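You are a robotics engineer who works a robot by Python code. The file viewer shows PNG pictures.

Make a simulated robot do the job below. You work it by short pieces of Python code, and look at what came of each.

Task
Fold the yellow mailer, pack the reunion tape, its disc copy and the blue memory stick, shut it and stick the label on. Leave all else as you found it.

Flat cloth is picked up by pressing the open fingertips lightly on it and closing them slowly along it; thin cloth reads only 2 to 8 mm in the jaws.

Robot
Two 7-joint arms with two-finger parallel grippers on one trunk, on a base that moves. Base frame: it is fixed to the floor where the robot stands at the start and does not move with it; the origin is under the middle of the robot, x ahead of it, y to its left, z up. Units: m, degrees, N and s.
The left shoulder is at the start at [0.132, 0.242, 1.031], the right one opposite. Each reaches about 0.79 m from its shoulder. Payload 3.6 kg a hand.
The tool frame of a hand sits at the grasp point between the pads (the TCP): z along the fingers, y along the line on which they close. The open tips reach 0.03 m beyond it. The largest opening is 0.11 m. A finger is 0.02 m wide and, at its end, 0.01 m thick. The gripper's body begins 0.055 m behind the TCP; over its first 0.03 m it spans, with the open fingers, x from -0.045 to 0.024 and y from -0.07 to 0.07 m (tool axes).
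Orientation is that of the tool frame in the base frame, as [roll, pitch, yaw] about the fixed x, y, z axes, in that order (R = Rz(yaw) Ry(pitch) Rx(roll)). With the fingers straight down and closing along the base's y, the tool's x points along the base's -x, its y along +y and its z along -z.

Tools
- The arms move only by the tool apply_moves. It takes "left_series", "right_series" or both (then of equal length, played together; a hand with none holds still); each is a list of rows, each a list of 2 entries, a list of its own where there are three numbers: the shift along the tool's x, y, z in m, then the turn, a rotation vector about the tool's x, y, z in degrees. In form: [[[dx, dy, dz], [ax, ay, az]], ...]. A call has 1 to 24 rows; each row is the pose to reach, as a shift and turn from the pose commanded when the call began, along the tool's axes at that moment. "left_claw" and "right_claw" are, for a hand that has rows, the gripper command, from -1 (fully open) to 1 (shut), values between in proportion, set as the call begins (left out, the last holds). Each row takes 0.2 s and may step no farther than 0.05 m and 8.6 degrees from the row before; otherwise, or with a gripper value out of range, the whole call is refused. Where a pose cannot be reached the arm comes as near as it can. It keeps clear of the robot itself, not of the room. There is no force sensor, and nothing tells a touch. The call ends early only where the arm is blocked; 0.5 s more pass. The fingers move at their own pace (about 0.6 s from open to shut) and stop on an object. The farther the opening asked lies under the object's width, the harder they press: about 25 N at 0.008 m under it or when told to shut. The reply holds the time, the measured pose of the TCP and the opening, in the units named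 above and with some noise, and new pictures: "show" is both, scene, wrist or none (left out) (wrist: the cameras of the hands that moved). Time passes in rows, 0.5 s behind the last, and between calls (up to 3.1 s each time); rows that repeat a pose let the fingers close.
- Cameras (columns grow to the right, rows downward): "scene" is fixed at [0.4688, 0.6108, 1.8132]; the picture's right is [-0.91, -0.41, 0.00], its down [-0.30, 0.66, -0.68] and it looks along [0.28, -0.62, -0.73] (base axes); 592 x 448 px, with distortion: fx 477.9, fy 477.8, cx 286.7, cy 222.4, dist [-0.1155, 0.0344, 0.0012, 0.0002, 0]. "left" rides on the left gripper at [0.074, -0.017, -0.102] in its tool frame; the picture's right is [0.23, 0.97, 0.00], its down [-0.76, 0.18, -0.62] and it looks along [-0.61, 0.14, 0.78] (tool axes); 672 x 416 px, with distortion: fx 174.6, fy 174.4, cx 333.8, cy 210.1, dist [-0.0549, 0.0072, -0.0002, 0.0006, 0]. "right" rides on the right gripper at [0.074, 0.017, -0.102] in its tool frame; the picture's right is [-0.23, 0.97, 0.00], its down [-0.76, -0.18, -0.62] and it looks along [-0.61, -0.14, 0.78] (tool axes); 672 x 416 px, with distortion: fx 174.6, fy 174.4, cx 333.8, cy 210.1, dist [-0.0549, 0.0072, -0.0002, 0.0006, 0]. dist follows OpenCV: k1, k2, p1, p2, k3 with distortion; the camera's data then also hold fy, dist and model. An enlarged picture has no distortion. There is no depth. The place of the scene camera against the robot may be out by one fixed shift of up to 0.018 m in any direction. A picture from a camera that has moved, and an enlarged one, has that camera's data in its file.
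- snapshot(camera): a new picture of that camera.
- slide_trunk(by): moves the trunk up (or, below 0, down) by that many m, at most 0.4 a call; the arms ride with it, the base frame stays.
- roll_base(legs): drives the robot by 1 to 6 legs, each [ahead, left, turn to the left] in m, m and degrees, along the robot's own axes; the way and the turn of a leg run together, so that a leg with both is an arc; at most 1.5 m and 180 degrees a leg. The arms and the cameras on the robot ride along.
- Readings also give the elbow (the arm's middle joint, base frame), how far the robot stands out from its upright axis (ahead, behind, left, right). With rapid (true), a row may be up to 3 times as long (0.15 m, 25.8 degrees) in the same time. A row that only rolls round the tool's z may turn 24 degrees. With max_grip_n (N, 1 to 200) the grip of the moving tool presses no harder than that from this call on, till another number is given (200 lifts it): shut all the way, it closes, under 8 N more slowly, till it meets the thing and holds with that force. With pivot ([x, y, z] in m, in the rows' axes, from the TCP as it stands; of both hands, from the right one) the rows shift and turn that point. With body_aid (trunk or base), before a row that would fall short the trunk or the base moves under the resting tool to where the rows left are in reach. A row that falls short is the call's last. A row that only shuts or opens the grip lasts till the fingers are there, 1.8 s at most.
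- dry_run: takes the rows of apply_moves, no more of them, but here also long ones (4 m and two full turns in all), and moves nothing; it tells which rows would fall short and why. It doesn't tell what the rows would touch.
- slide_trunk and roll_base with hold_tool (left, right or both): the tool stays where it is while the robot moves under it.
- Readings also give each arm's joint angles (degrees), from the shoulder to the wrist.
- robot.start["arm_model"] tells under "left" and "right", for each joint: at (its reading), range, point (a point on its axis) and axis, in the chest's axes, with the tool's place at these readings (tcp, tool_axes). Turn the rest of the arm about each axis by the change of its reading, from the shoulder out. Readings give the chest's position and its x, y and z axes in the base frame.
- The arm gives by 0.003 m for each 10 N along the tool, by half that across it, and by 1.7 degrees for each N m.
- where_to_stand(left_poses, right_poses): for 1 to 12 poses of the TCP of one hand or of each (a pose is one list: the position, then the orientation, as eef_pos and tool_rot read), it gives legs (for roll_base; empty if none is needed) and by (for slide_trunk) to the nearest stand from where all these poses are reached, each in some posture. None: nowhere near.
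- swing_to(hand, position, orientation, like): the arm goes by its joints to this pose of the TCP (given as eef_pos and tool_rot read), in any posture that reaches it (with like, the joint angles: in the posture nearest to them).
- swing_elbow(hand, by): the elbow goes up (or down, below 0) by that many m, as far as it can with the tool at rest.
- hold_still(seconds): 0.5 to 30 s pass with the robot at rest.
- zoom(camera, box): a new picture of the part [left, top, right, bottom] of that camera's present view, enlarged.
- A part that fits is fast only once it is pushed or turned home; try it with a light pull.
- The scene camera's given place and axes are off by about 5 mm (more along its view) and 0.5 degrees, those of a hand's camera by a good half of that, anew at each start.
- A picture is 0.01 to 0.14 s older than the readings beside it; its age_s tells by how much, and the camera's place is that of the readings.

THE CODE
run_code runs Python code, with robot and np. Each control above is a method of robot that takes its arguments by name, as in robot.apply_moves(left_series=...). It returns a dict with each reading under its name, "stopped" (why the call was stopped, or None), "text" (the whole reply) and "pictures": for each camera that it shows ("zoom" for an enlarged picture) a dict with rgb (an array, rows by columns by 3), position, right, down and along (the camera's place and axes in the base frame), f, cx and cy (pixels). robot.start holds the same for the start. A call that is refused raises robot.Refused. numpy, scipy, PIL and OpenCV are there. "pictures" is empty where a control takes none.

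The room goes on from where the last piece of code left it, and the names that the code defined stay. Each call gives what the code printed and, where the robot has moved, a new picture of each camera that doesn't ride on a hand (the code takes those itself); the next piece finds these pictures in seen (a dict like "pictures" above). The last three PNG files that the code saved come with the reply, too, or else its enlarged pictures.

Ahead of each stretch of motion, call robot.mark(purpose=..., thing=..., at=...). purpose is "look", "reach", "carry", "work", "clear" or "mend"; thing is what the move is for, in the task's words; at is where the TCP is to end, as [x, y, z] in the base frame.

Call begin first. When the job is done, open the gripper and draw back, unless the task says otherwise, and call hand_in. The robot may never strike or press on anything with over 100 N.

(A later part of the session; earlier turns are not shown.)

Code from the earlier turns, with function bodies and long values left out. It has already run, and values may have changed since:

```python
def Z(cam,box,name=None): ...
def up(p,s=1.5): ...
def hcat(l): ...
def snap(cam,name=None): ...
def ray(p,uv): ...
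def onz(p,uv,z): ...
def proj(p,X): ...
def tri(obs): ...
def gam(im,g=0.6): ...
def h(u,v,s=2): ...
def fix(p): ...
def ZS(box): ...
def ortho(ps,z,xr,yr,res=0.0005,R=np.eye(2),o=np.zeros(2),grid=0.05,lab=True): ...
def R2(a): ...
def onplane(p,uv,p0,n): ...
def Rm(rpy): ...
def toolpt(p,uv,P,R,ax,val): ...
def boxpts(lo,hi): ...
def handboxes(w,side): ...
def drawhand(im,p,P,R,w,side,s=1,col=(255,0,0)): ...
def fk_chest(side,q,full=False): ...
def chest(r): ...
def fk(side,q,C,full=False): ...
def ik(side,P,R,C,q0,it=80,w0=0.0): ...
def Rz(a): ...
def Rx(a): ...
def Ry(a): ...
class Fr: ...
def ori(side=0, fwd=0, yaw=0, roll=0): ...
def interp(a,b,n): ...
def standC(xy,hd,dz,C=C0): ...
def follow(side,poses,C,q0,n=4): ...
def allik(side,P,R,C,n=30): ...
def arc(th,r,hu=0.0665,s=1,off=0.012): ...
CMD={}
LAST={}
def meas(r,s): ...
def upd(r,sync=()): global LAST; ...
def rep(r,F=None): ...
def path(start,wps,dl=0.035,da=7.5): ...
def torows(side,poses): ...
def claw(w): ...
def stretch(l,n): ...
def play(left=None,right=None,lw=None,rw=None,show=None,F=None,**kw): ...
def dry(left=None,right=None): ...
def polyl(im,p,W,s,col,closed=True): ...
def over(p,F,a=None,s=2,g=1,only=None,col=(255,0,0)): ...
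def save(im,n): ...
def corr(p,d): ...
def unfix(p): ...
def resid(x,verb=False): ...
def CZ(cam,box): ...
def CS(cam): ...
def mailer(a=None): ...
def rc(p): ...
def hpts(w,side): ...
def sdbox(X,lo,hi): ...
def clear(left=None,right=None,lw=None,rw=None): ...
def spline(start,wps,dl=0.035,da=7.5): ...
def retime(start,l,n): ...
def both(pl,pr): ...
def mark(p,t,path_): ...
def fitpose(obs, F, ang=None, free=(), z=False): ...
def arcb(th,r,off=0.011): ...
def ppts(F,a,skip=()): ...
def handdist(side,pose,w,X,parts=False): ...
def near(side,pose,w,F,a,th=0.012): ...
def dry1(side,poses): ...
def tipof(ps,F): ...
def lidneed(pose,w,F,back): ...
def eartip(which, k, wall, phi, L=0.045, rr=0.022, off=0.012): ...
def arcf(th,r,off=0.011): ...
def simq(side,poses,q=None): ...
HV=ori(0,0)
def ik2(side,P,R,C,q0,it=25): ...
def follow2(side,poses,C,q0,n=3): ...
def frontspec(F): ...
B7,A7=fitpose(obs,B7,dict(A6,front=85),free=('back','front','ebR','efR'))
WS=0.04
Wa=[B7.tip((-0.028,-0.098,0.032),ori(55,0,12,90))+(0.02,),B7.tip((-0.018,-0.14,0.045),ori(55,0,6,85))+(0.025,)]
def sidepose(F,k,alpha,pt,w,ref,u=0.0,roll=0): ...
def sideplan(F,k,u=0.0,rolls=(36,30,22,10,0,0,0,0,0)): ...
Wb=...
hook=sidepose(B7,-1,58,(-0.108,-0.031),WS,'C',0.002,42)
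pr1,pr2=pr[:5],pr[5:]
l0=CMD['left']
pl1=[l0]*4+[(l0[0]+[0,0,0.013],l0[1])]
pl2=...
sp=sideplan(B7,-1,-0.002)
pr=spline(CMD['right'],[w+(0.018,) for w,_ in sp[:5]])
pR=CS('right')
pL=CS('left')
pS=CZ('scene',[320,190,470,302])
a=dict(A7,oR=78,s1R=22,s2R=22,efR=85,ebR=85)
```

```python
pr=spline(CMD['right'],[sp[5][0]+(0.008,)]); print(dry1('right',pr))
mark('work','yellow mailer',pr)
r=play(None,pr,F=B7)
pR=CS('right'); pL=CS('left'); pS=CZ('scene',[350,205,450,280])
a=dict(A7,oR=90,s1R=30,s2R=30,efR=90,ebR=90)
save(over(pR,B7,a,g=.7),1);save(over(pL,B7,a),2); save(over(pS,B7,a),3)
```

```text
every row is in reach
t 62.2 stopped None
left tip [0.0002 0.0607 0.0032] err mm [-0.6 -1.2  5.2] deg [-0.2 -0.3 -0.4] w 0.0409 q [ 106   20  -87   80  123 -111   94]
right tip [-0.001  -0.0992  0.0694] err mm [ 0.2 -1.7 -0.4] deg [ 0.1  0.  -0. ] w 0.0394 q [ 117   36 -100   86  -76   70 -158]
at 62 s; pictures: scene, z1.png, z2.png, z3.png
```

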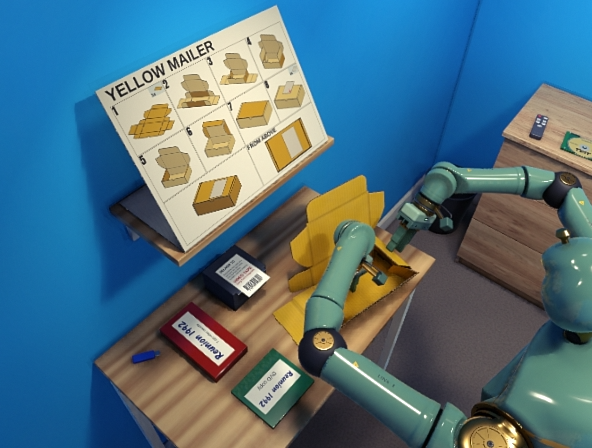

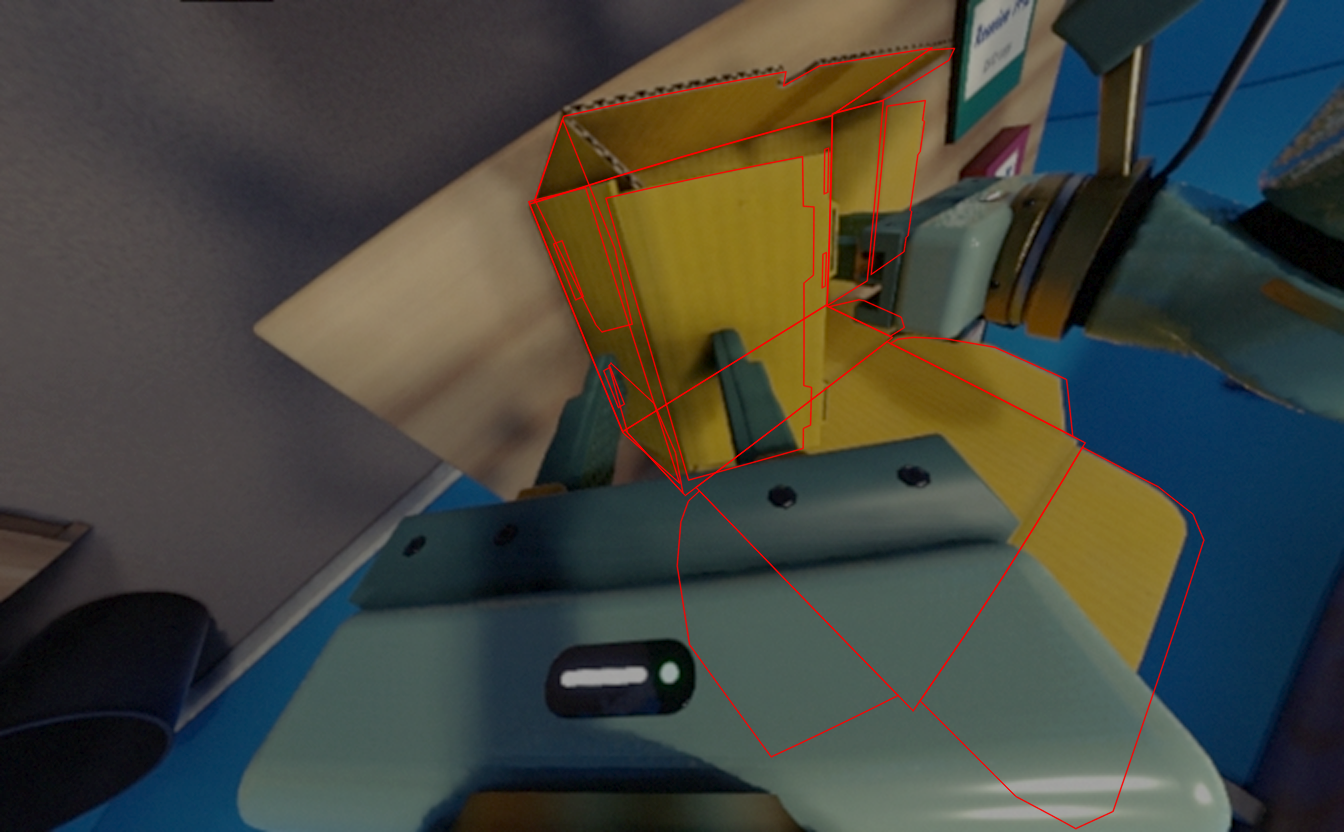

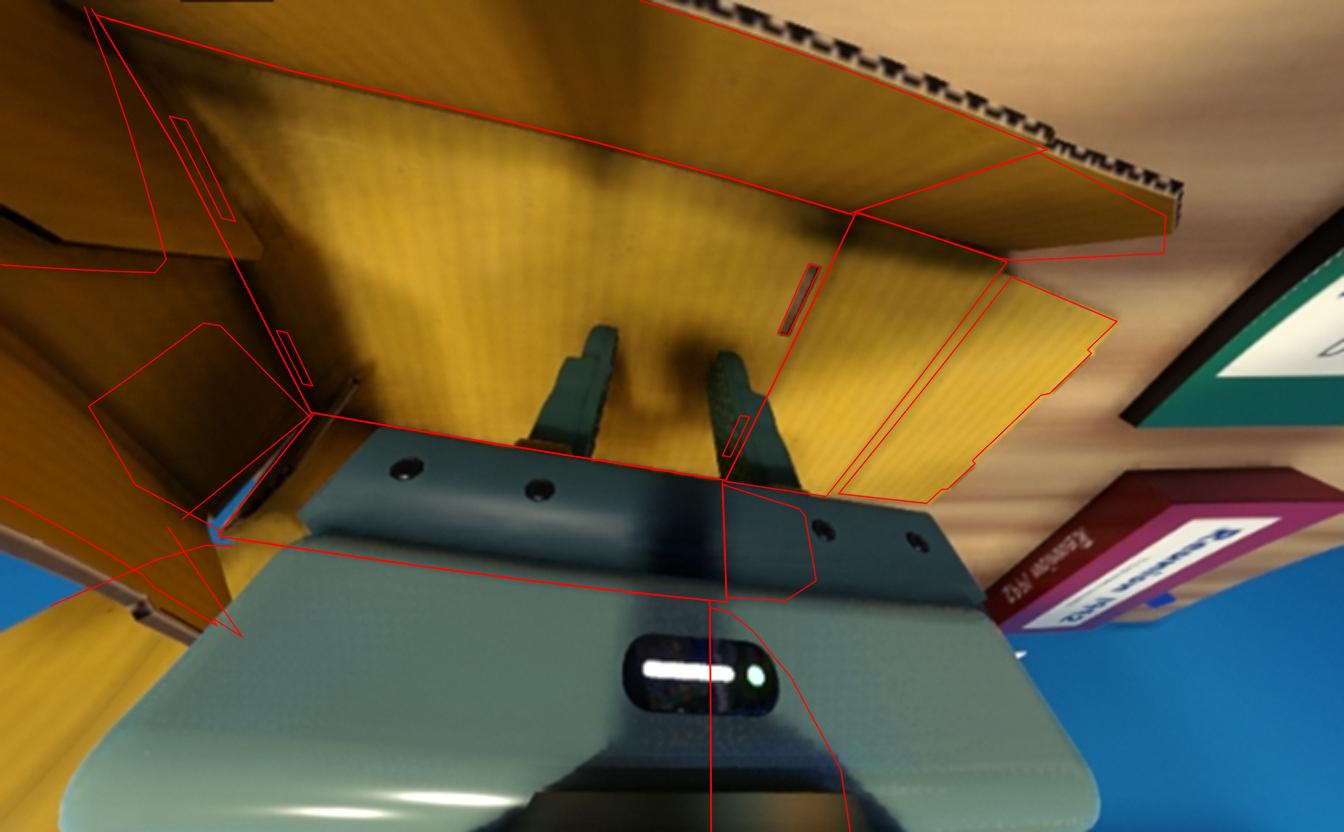

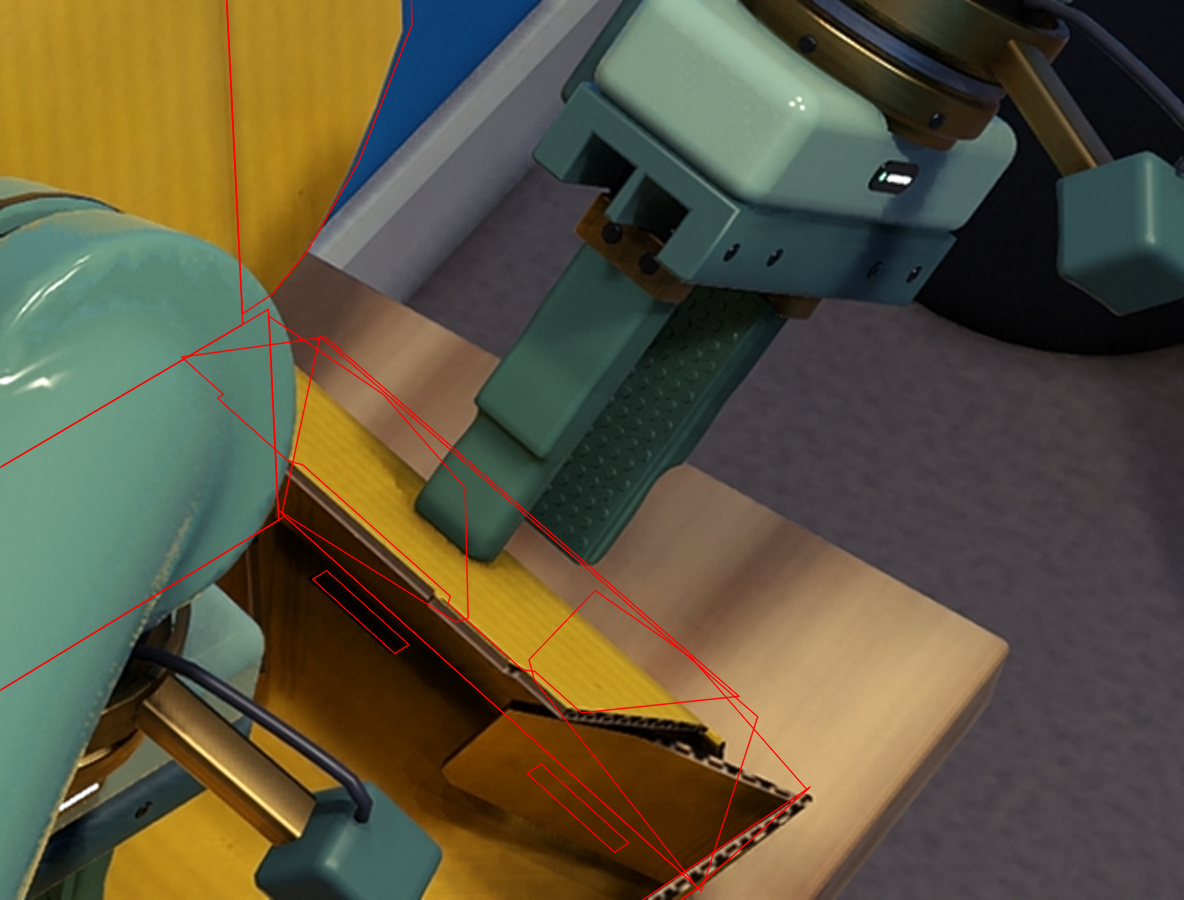

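```python
zR=CZ('right',[270,60,450,250])
obs=[(pL,h(799,299),'sLn'),(pL,h(1117,321),'iLn'),(pS,h(812,797),('front',1)),(pL,h(1050,143),('front',5)),
(pS,h(722,748),('oR',1)),(pS,h(566,714),('iR',1)),(pR,h(826,150),('iR',1)),(pR,h(618,191),('oR',1)),(pS,h(441,771),('efR',2)),(pL,h(262,250),('efR',1)),(pL,h(357,380),('ebR',1))]
_,a=fitpose(obs,B7,dict(A7,oR=103,s1R=15,s2R=15,efR=115,ebR=140),free=('front','oR','s1R','s2R','efR','ebR'))
save(over(zR,B7,a,g=.6,only=('oR','iR','efR','front','floor')),1)
P,R=meas(LAST,'right'); 
for nm,yy in (('C',.03),('U',.02),('L',-.02)): t=B7.b(P+R@[0,yy,.03]); print(nm,t[1]+0.11,t[2])
M=mailer(a); print('spine',M['oR'][1],M['iR'][0],'edge',M['iR'][1])
```

```text
shift [0.0005 0.0006 0.    ] yaw -28.7 {'front': np.float64(70.2), 'oR': np.float64(99.8), 's1R': np.float64(-7.6), 's2R': np.float64(53.2), 'efR': np.float64(124.4), 'ebR': np.float64(135.3)} res [-0.3  1.3  0.2 -0.1 -0.1 -1.   0.5 -0.8 -1.  -1.7 -0.8 -0.6 -0.1  0.9 -0.8 -3.2  1.1 -0.9  1.1 -0.7  0.3 -0.6]
C 0.03503357504442825 0.08709127520227566
U 0.026953681640075472 0.08119932060271373
L -0.005365891977335474 0.05763150220446567
spine [-0.0696 -0.099   0.065 ] [-0.0656 -0.0987  0.0711] edge [-0.0625 -0.0485  0.1057]
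at 62 s; pictures: z1.png
```

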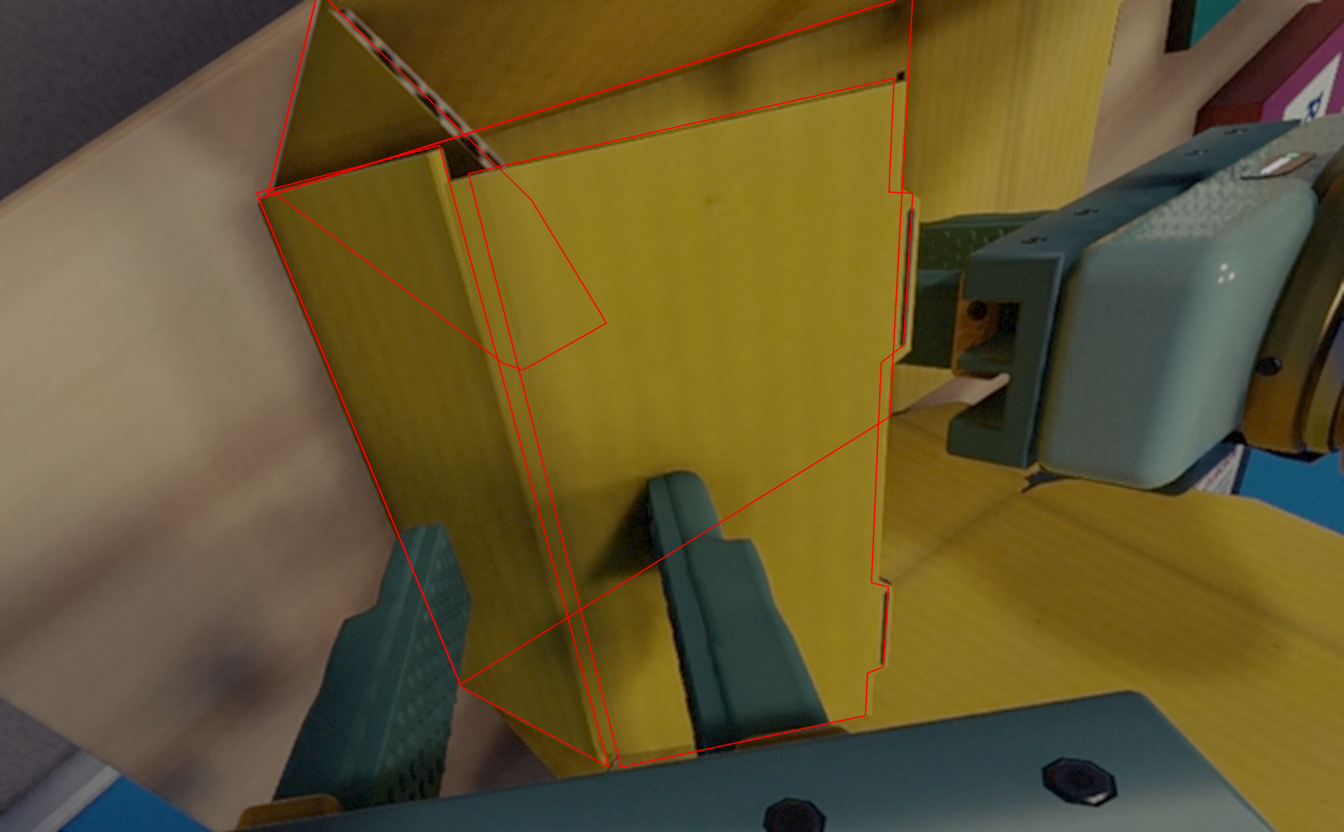

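```python
WS2=0.032
pr=path(CMD['right'],[sidepose(B7,-1,35,(0.0205,0.0755),WS2,'U',-0.002)],0.002)
mark('work','yellow mailer',pr)
r=play(None,pr,None,WS2,F=B7)
def fing(side,F,k):
    P,R=meas(LAST,side); w=LAST[side+'_width']
    print({nm:(round(0.11-k*F.b(P+R@[0,-k*yy,.03])[1],4),round(F.b(P+R@[0,-k*yy,.03])[2],4)) for nm,yy in (('U',w/2),('L',-w/2))})
fing('right',B7,-1)
zR=CZ('right',[270,60,450,250]); pL=CS('left'); pS=CZ('scene',[350,205,450,280])
a=dict(A7,oR=90,s1R=36,s2R=36,efR=90,ebR=90)
save(over(zR,B7,a,g=.6,only=('oR','iR','efR','front','floor')),1);save(over(pL,B7,a),2); save(over(pS,B7,a),3)
```

```text
t 63.1 stopped None
left tip [0.0001 0.0607 0.0032] err mm [-0.7 -1.1  5.2] deg [-0.3 -0.4 -0.4] w 0.0409 q [ 106   20  -87   80  123 -111   94]
right tip [-0.001  -0.1017  0.0701] err mm [ 0.9 -0.   3.5] deg [ 0.8 -0.9  0.1] w 0.0321 q [ 117   36 -100   87  -76   70 -158]
{'U': (np.float64(0.0212), np.float64(0.0796)), 'L': (np.float64(-0.0047), np.float64(0.0607))}
at 63 s; pictures: scene, z1.png, z2.png, z3.png
```

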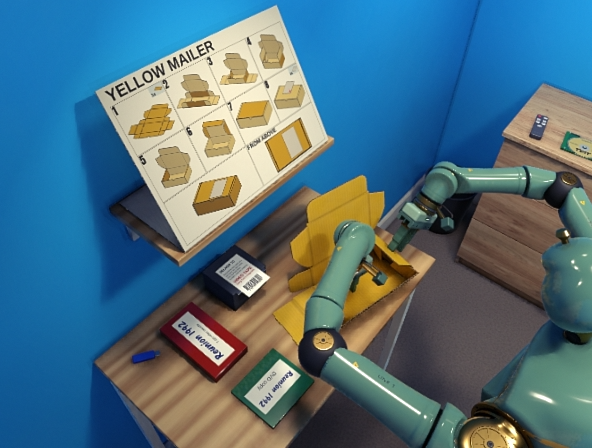

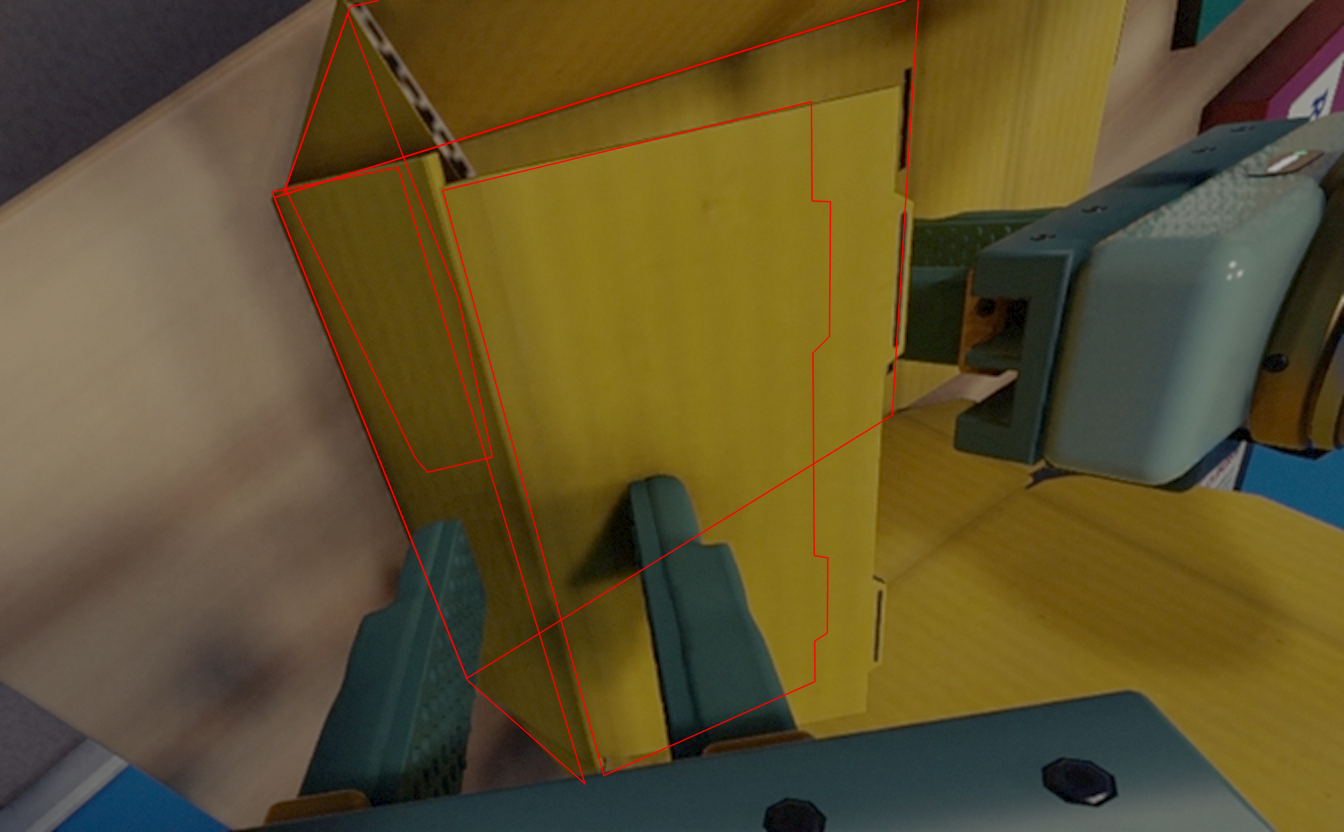

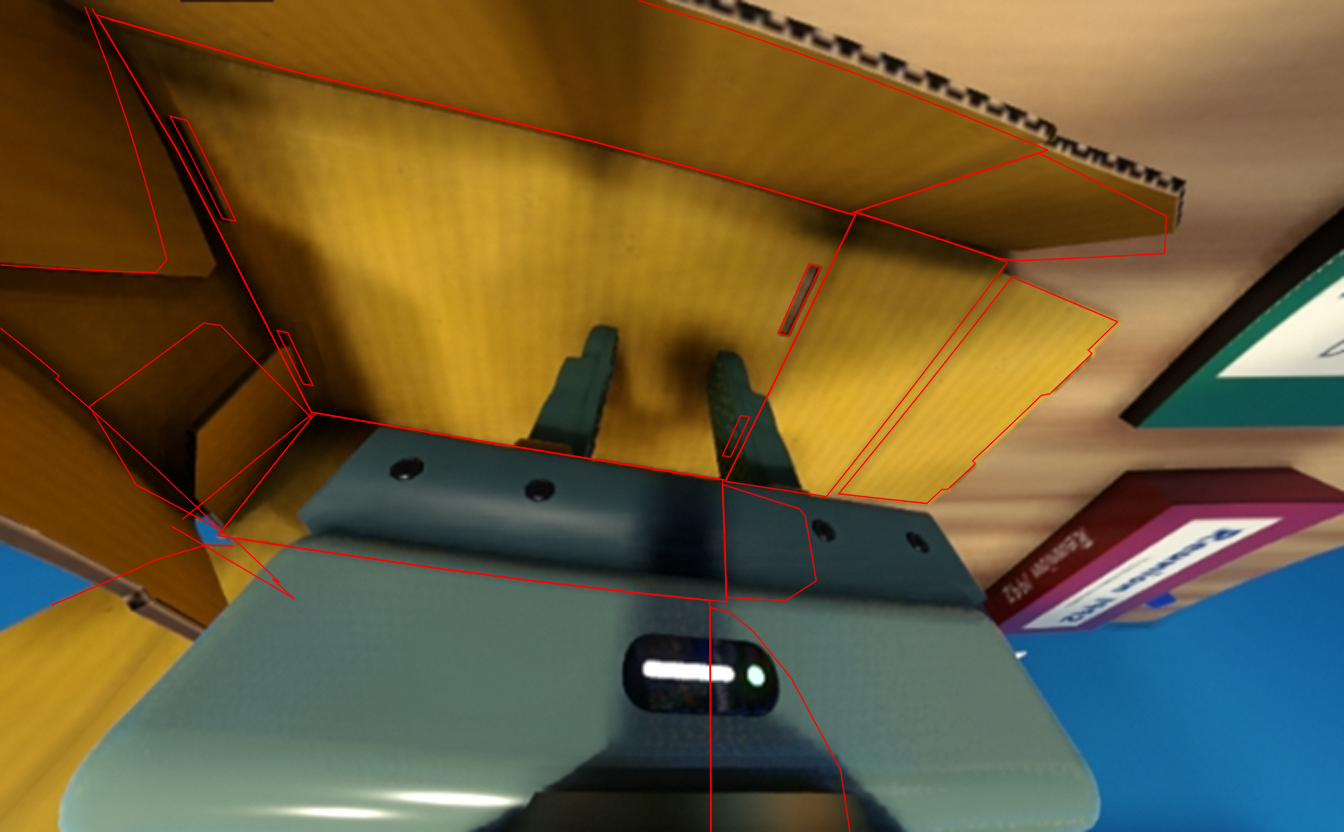

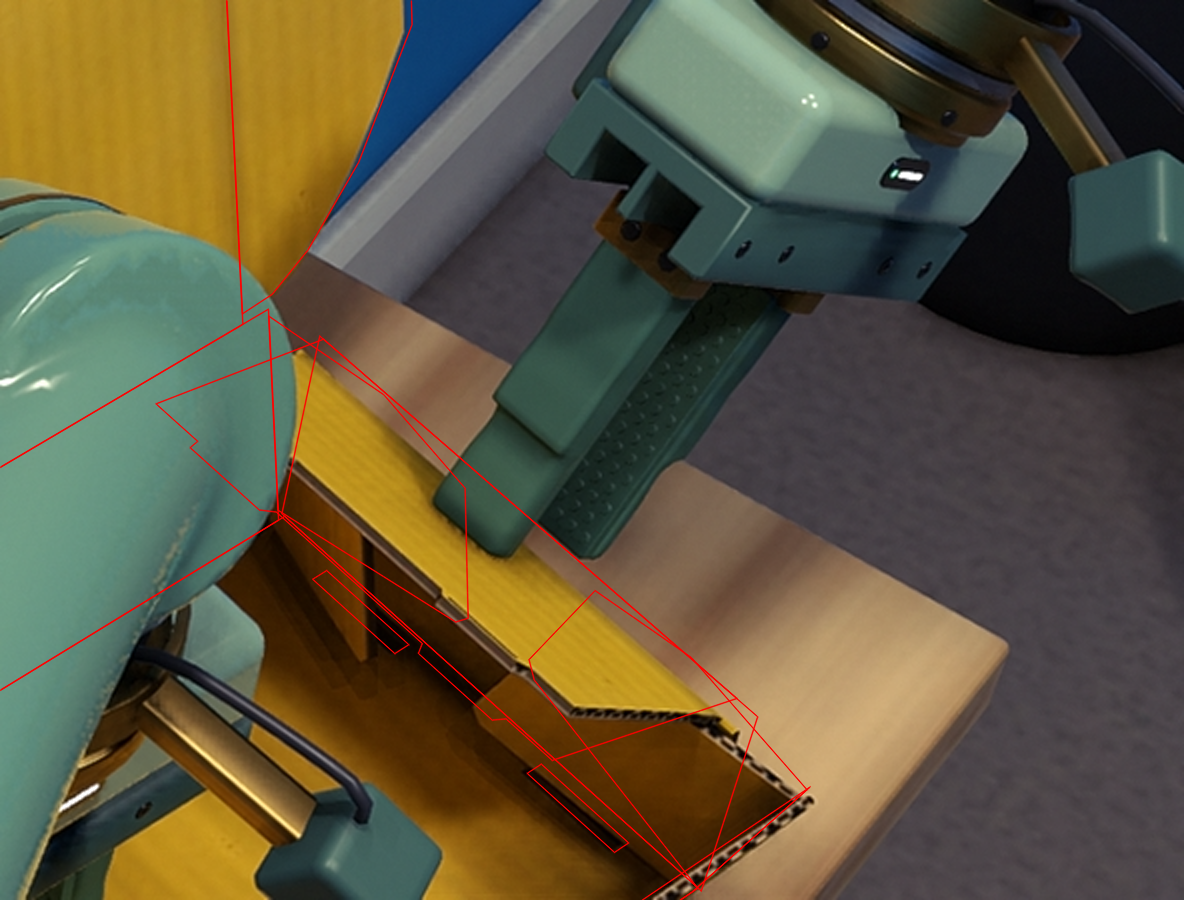

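```python
WS3=0.052
pr=path(CMD['right'],[sidepose(B7,-1,50,(-0.003,0.058),WS3,'L',-0.002)],0.005)
print(dry1('right',pr))
mark('mend','yellow mailer',pr)
r=play(None,pr,None,WS3,F=B7); fing('right',B7,-1)
zR=CZ('right',[270,60,450,250]); pL=CS('left'); pS=CZ('scene',[350,205,450,280])
a=dict(A7,oR=88,s1R=19,s2R=19,efR=90,ebR=90)
save(over(zR,B7,a,g=.6,only=('oR','iR','efR','front','floor')),1); save(over(pS,B7,a),3)
```

```text
every row is in reach
t 64.0 stopped None
left tip [0.0002 0.0607 0.0032] err mm [-0.6 -1.1  5.2] deg [-0.3 -0.3 -0.5] w 0.0401 q [ 106   20  -87   80  123 -111   94]
right tip [-0.001  -0.0968  0.0785] err mm [ 0.7 -1.   0.6] deg [ 0.1  0.  -0. ] w 0.0523 q [ 108   41  -92   87  -67   64 -165]
{'U': (np.float64(0.03), np.float64(0.0986)), 'L': (np.float64(-0.0036), np.float64(0.0585))}
at 64 s; pictures: scene, z1.png, z3.png
```

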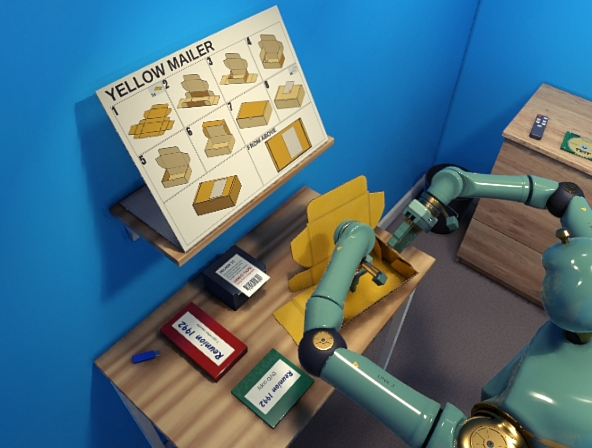

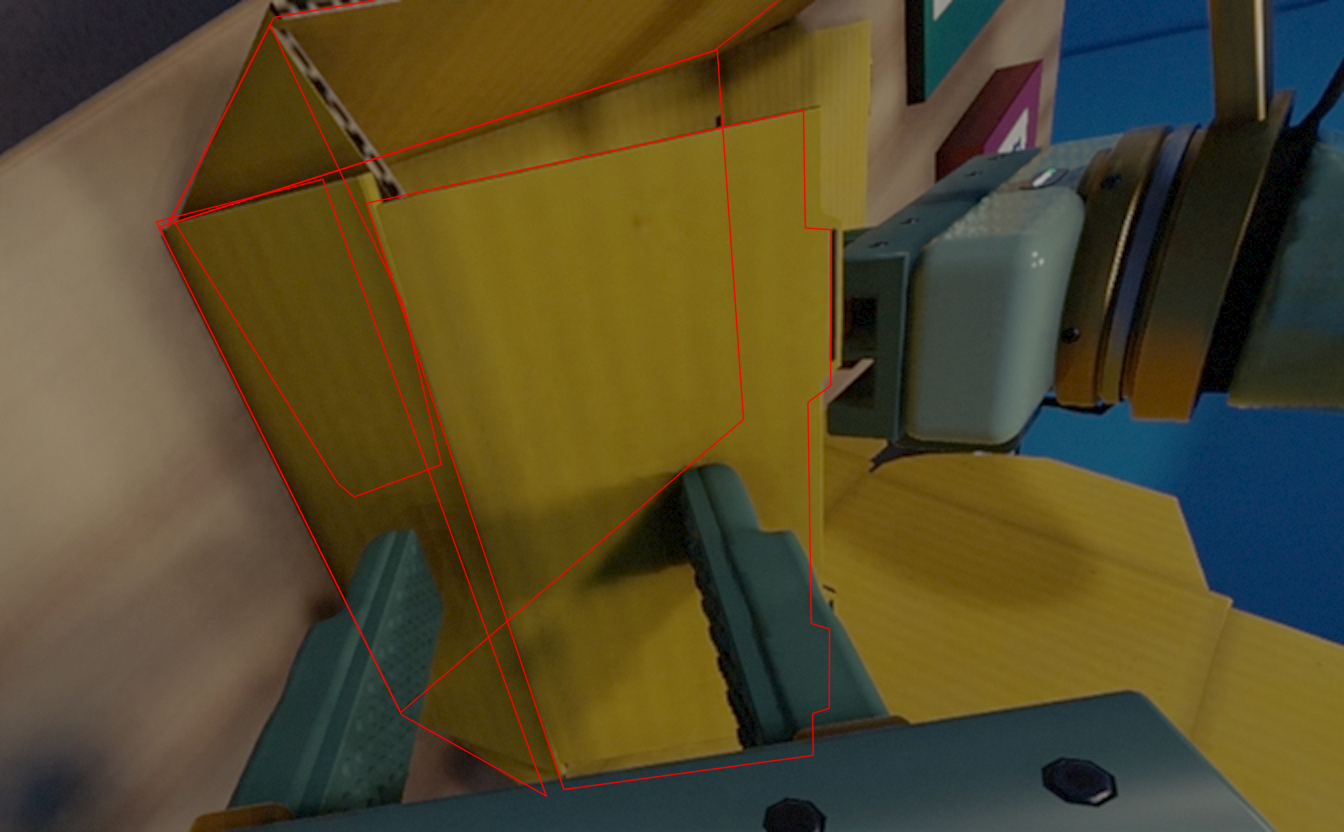

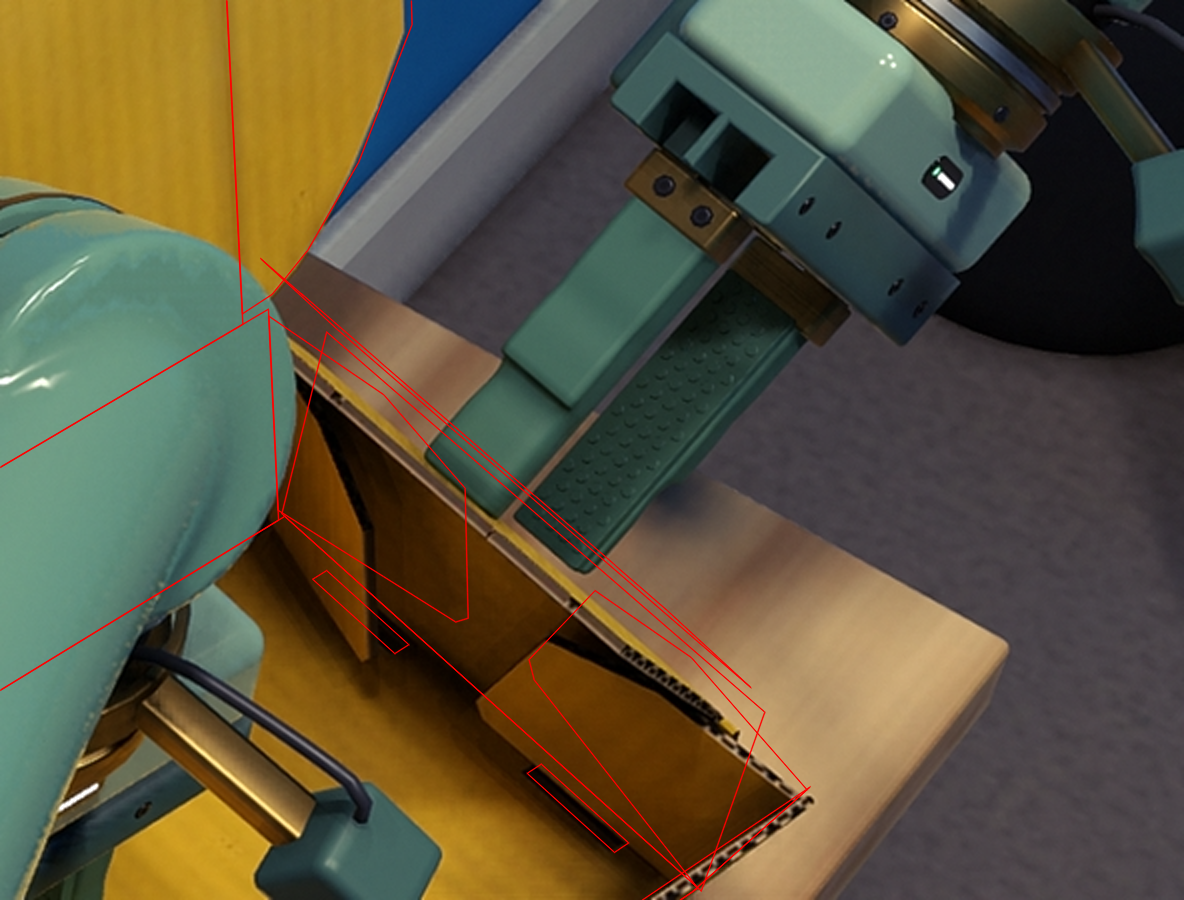

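```python
pr=spline(CMD['right'],[sidepose(B7,-1,43,(0.031,0.088),WS3,'U',-0.002)+(0.005,),sidepose(B7,-1,35,(0.035,0.076),WS3,'U',-0.002)+(0.005,)])
mark('work','yellow mailer',pr)
r=play(None,pr,F=B7); fing('right',B7,-1)
zR=CZ('right',[270,60,450,250]); pL=CS('left'); pS=CZ('scene',[350,205,450,280])
a=dict(A7,oR=90,s1R=39,s2R=39,efR=90,ebR=90)
save(over(zR,B7,a,g=.6,only=('oR','iR','efR','front','floor')),1);save(over(pL,B7,a),2); save(over(pS,B7,a),3)
```

```text
t 65.2 stopped None
left tip [0.0001 0.0607 0.0032] err mm [-0.7 -1.1  5.2] deg [-0.2 -0.4 -0.4] w 0.0401 q [ 106   20  -87   80  123 -111   94]
right tip [-0.0023 -0.0965  0.0644] err mm [-0.5 -0.2  3.2] deg [ 0.3 -0.4 -0. ] w 0.0528 q [ 116   35  -99   86  -77   70 -157]
{'U': (np.float64(0.035), np.float64(0.0798)), 'L': (np.float64(-0.008), np.float64(0.0491))}
at 65 s; pictures: scene, z1.png, z2.png, z3.png
```

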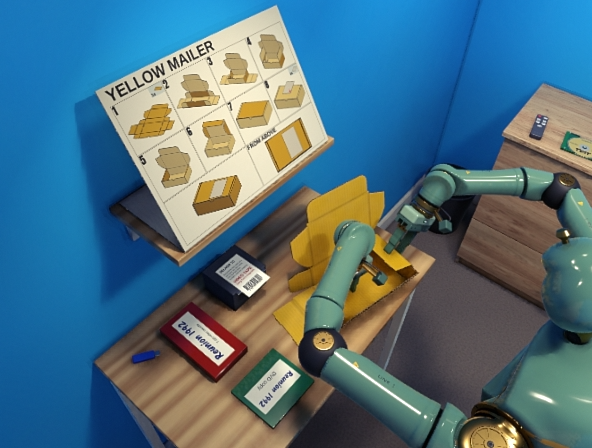

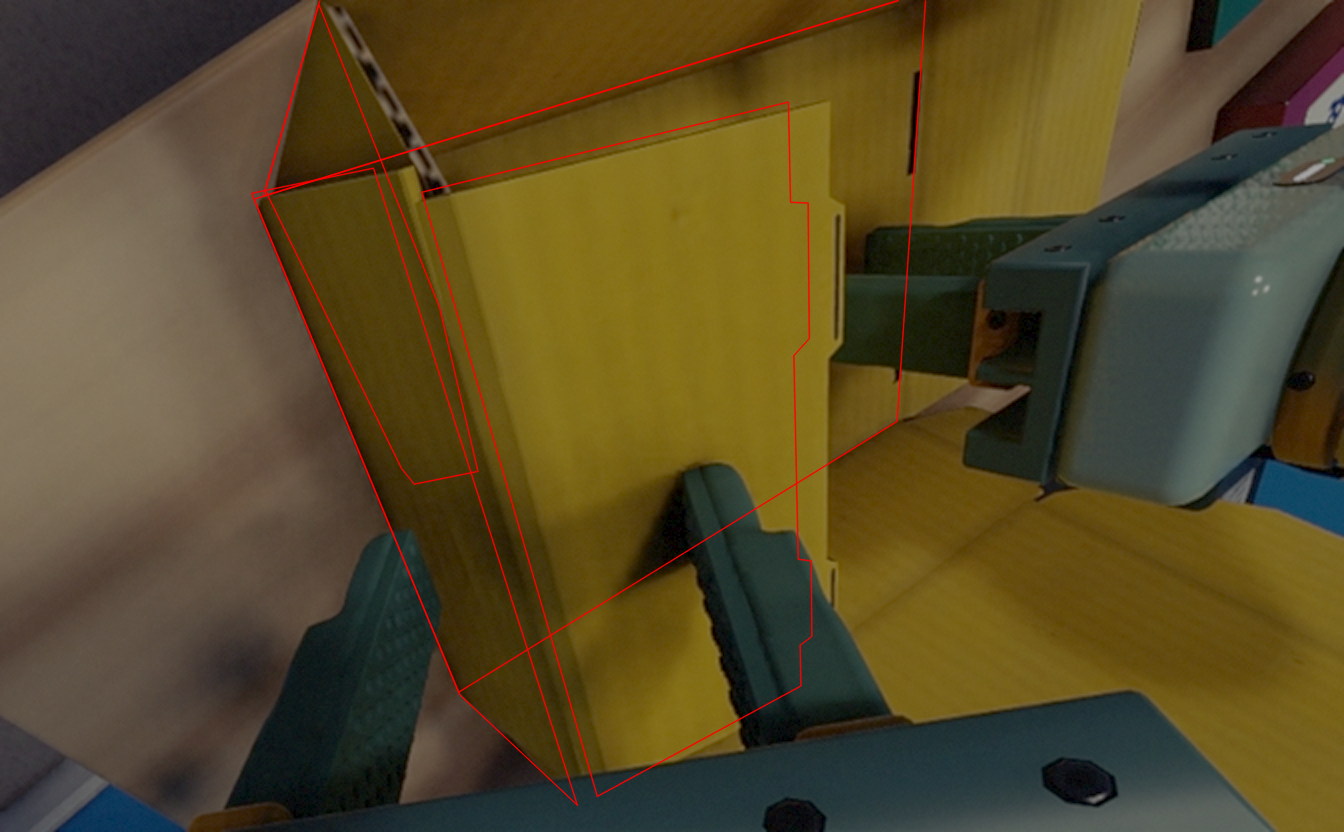

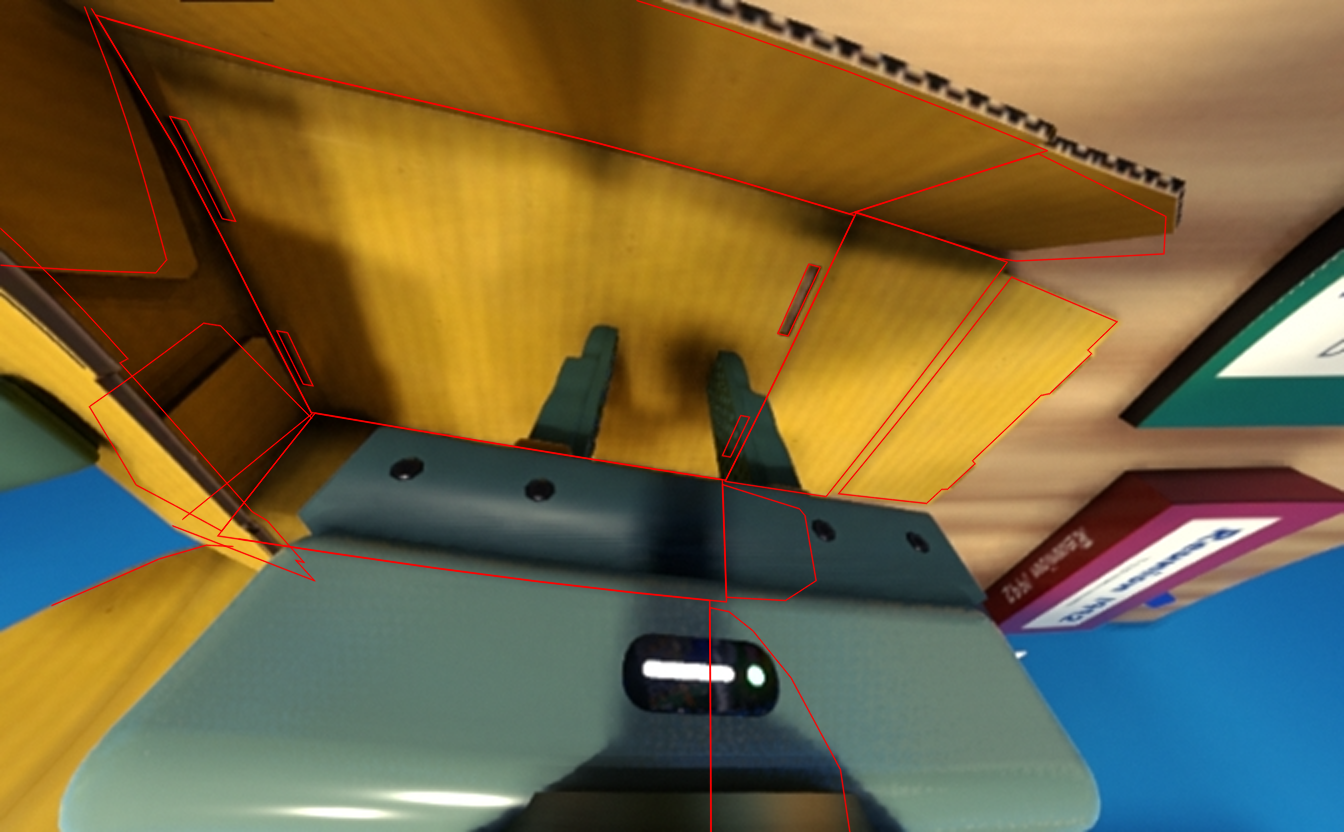

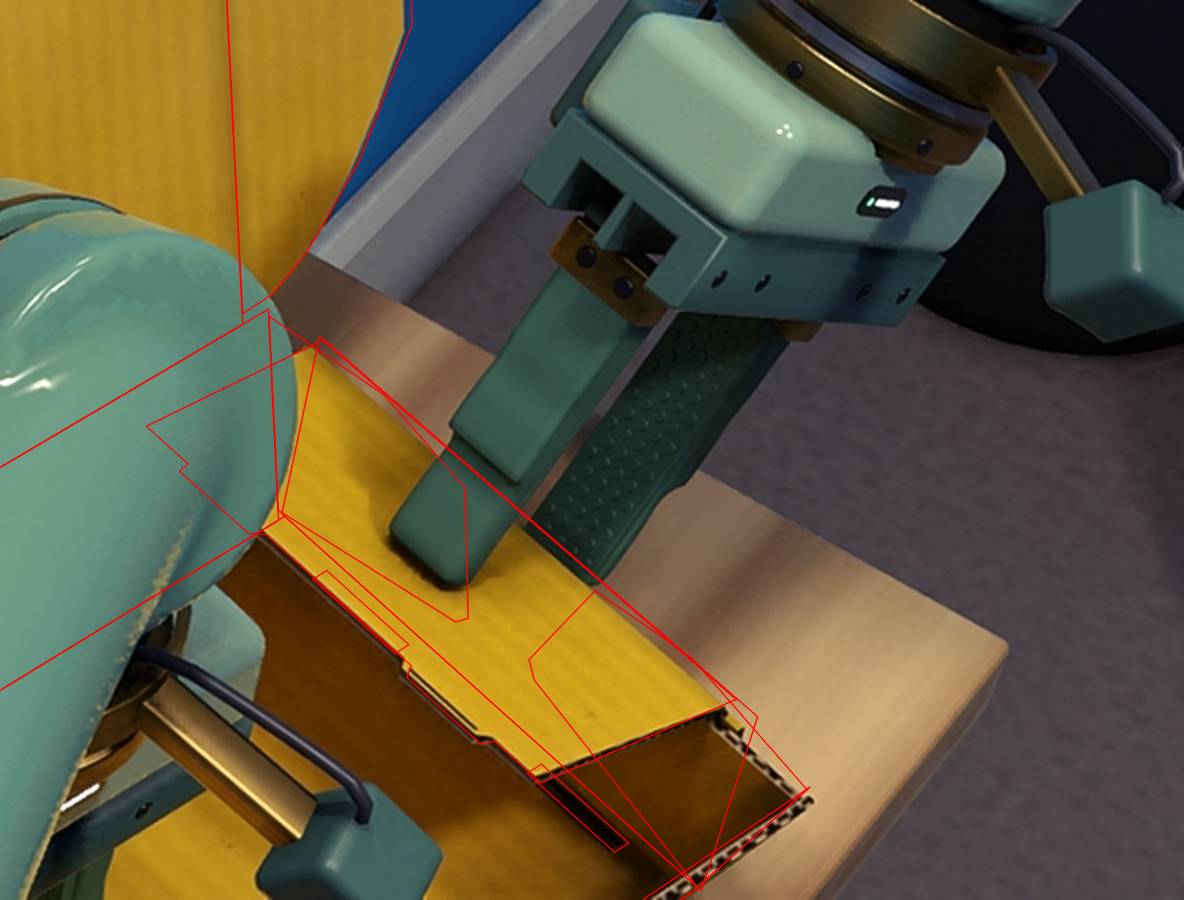

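```python
pr=path(CMD['right'],[sidepose(B7,-1,30,(0.029,0.0725),WS3,'U',-0.002)],0.003)
mark('work','yellow mailer',pr)
r=play(None,pr,F=B7); fing('right',B7,-1)
zR=CZ('right',[270,60,450,250]); pL=CS('left'); pS=CZ('scene',[350,205,450,280])
a=dict(A7,oR=90,s1R=42,s2R=42,efR=90,ebR=90)
save(over(zR,B7,a,g=.6,only=('oR','iR','efR','front','floor')),1);save(over(pL,B7,a),2); save(over(pS,B7,a),3)
```

```text
t 66.1 stopped None
left tip [0.0001 0.0607 0.0032] err mm [-0.7 -1.1  5.2] deg [-0.3 -0.4 -0.4] w 0.0401 q [ 106   20  -87   80  123 -111   94]
right tip [-0.0015 -0.1021  0.0618] err mm [0.9 0.7 2.1] deg [ 0.5 -0.6  0.1] w 0.0529 q [ 118   34 -102   86  -80   72 -156]
{'U': (np.float64(0.0306), np.float64(0.0753)), 'L': (np.float64(-0.0149), np.float64(0.0483))}
at 66 s; pictures: scene, z1.png, z2.png, z3.png
```

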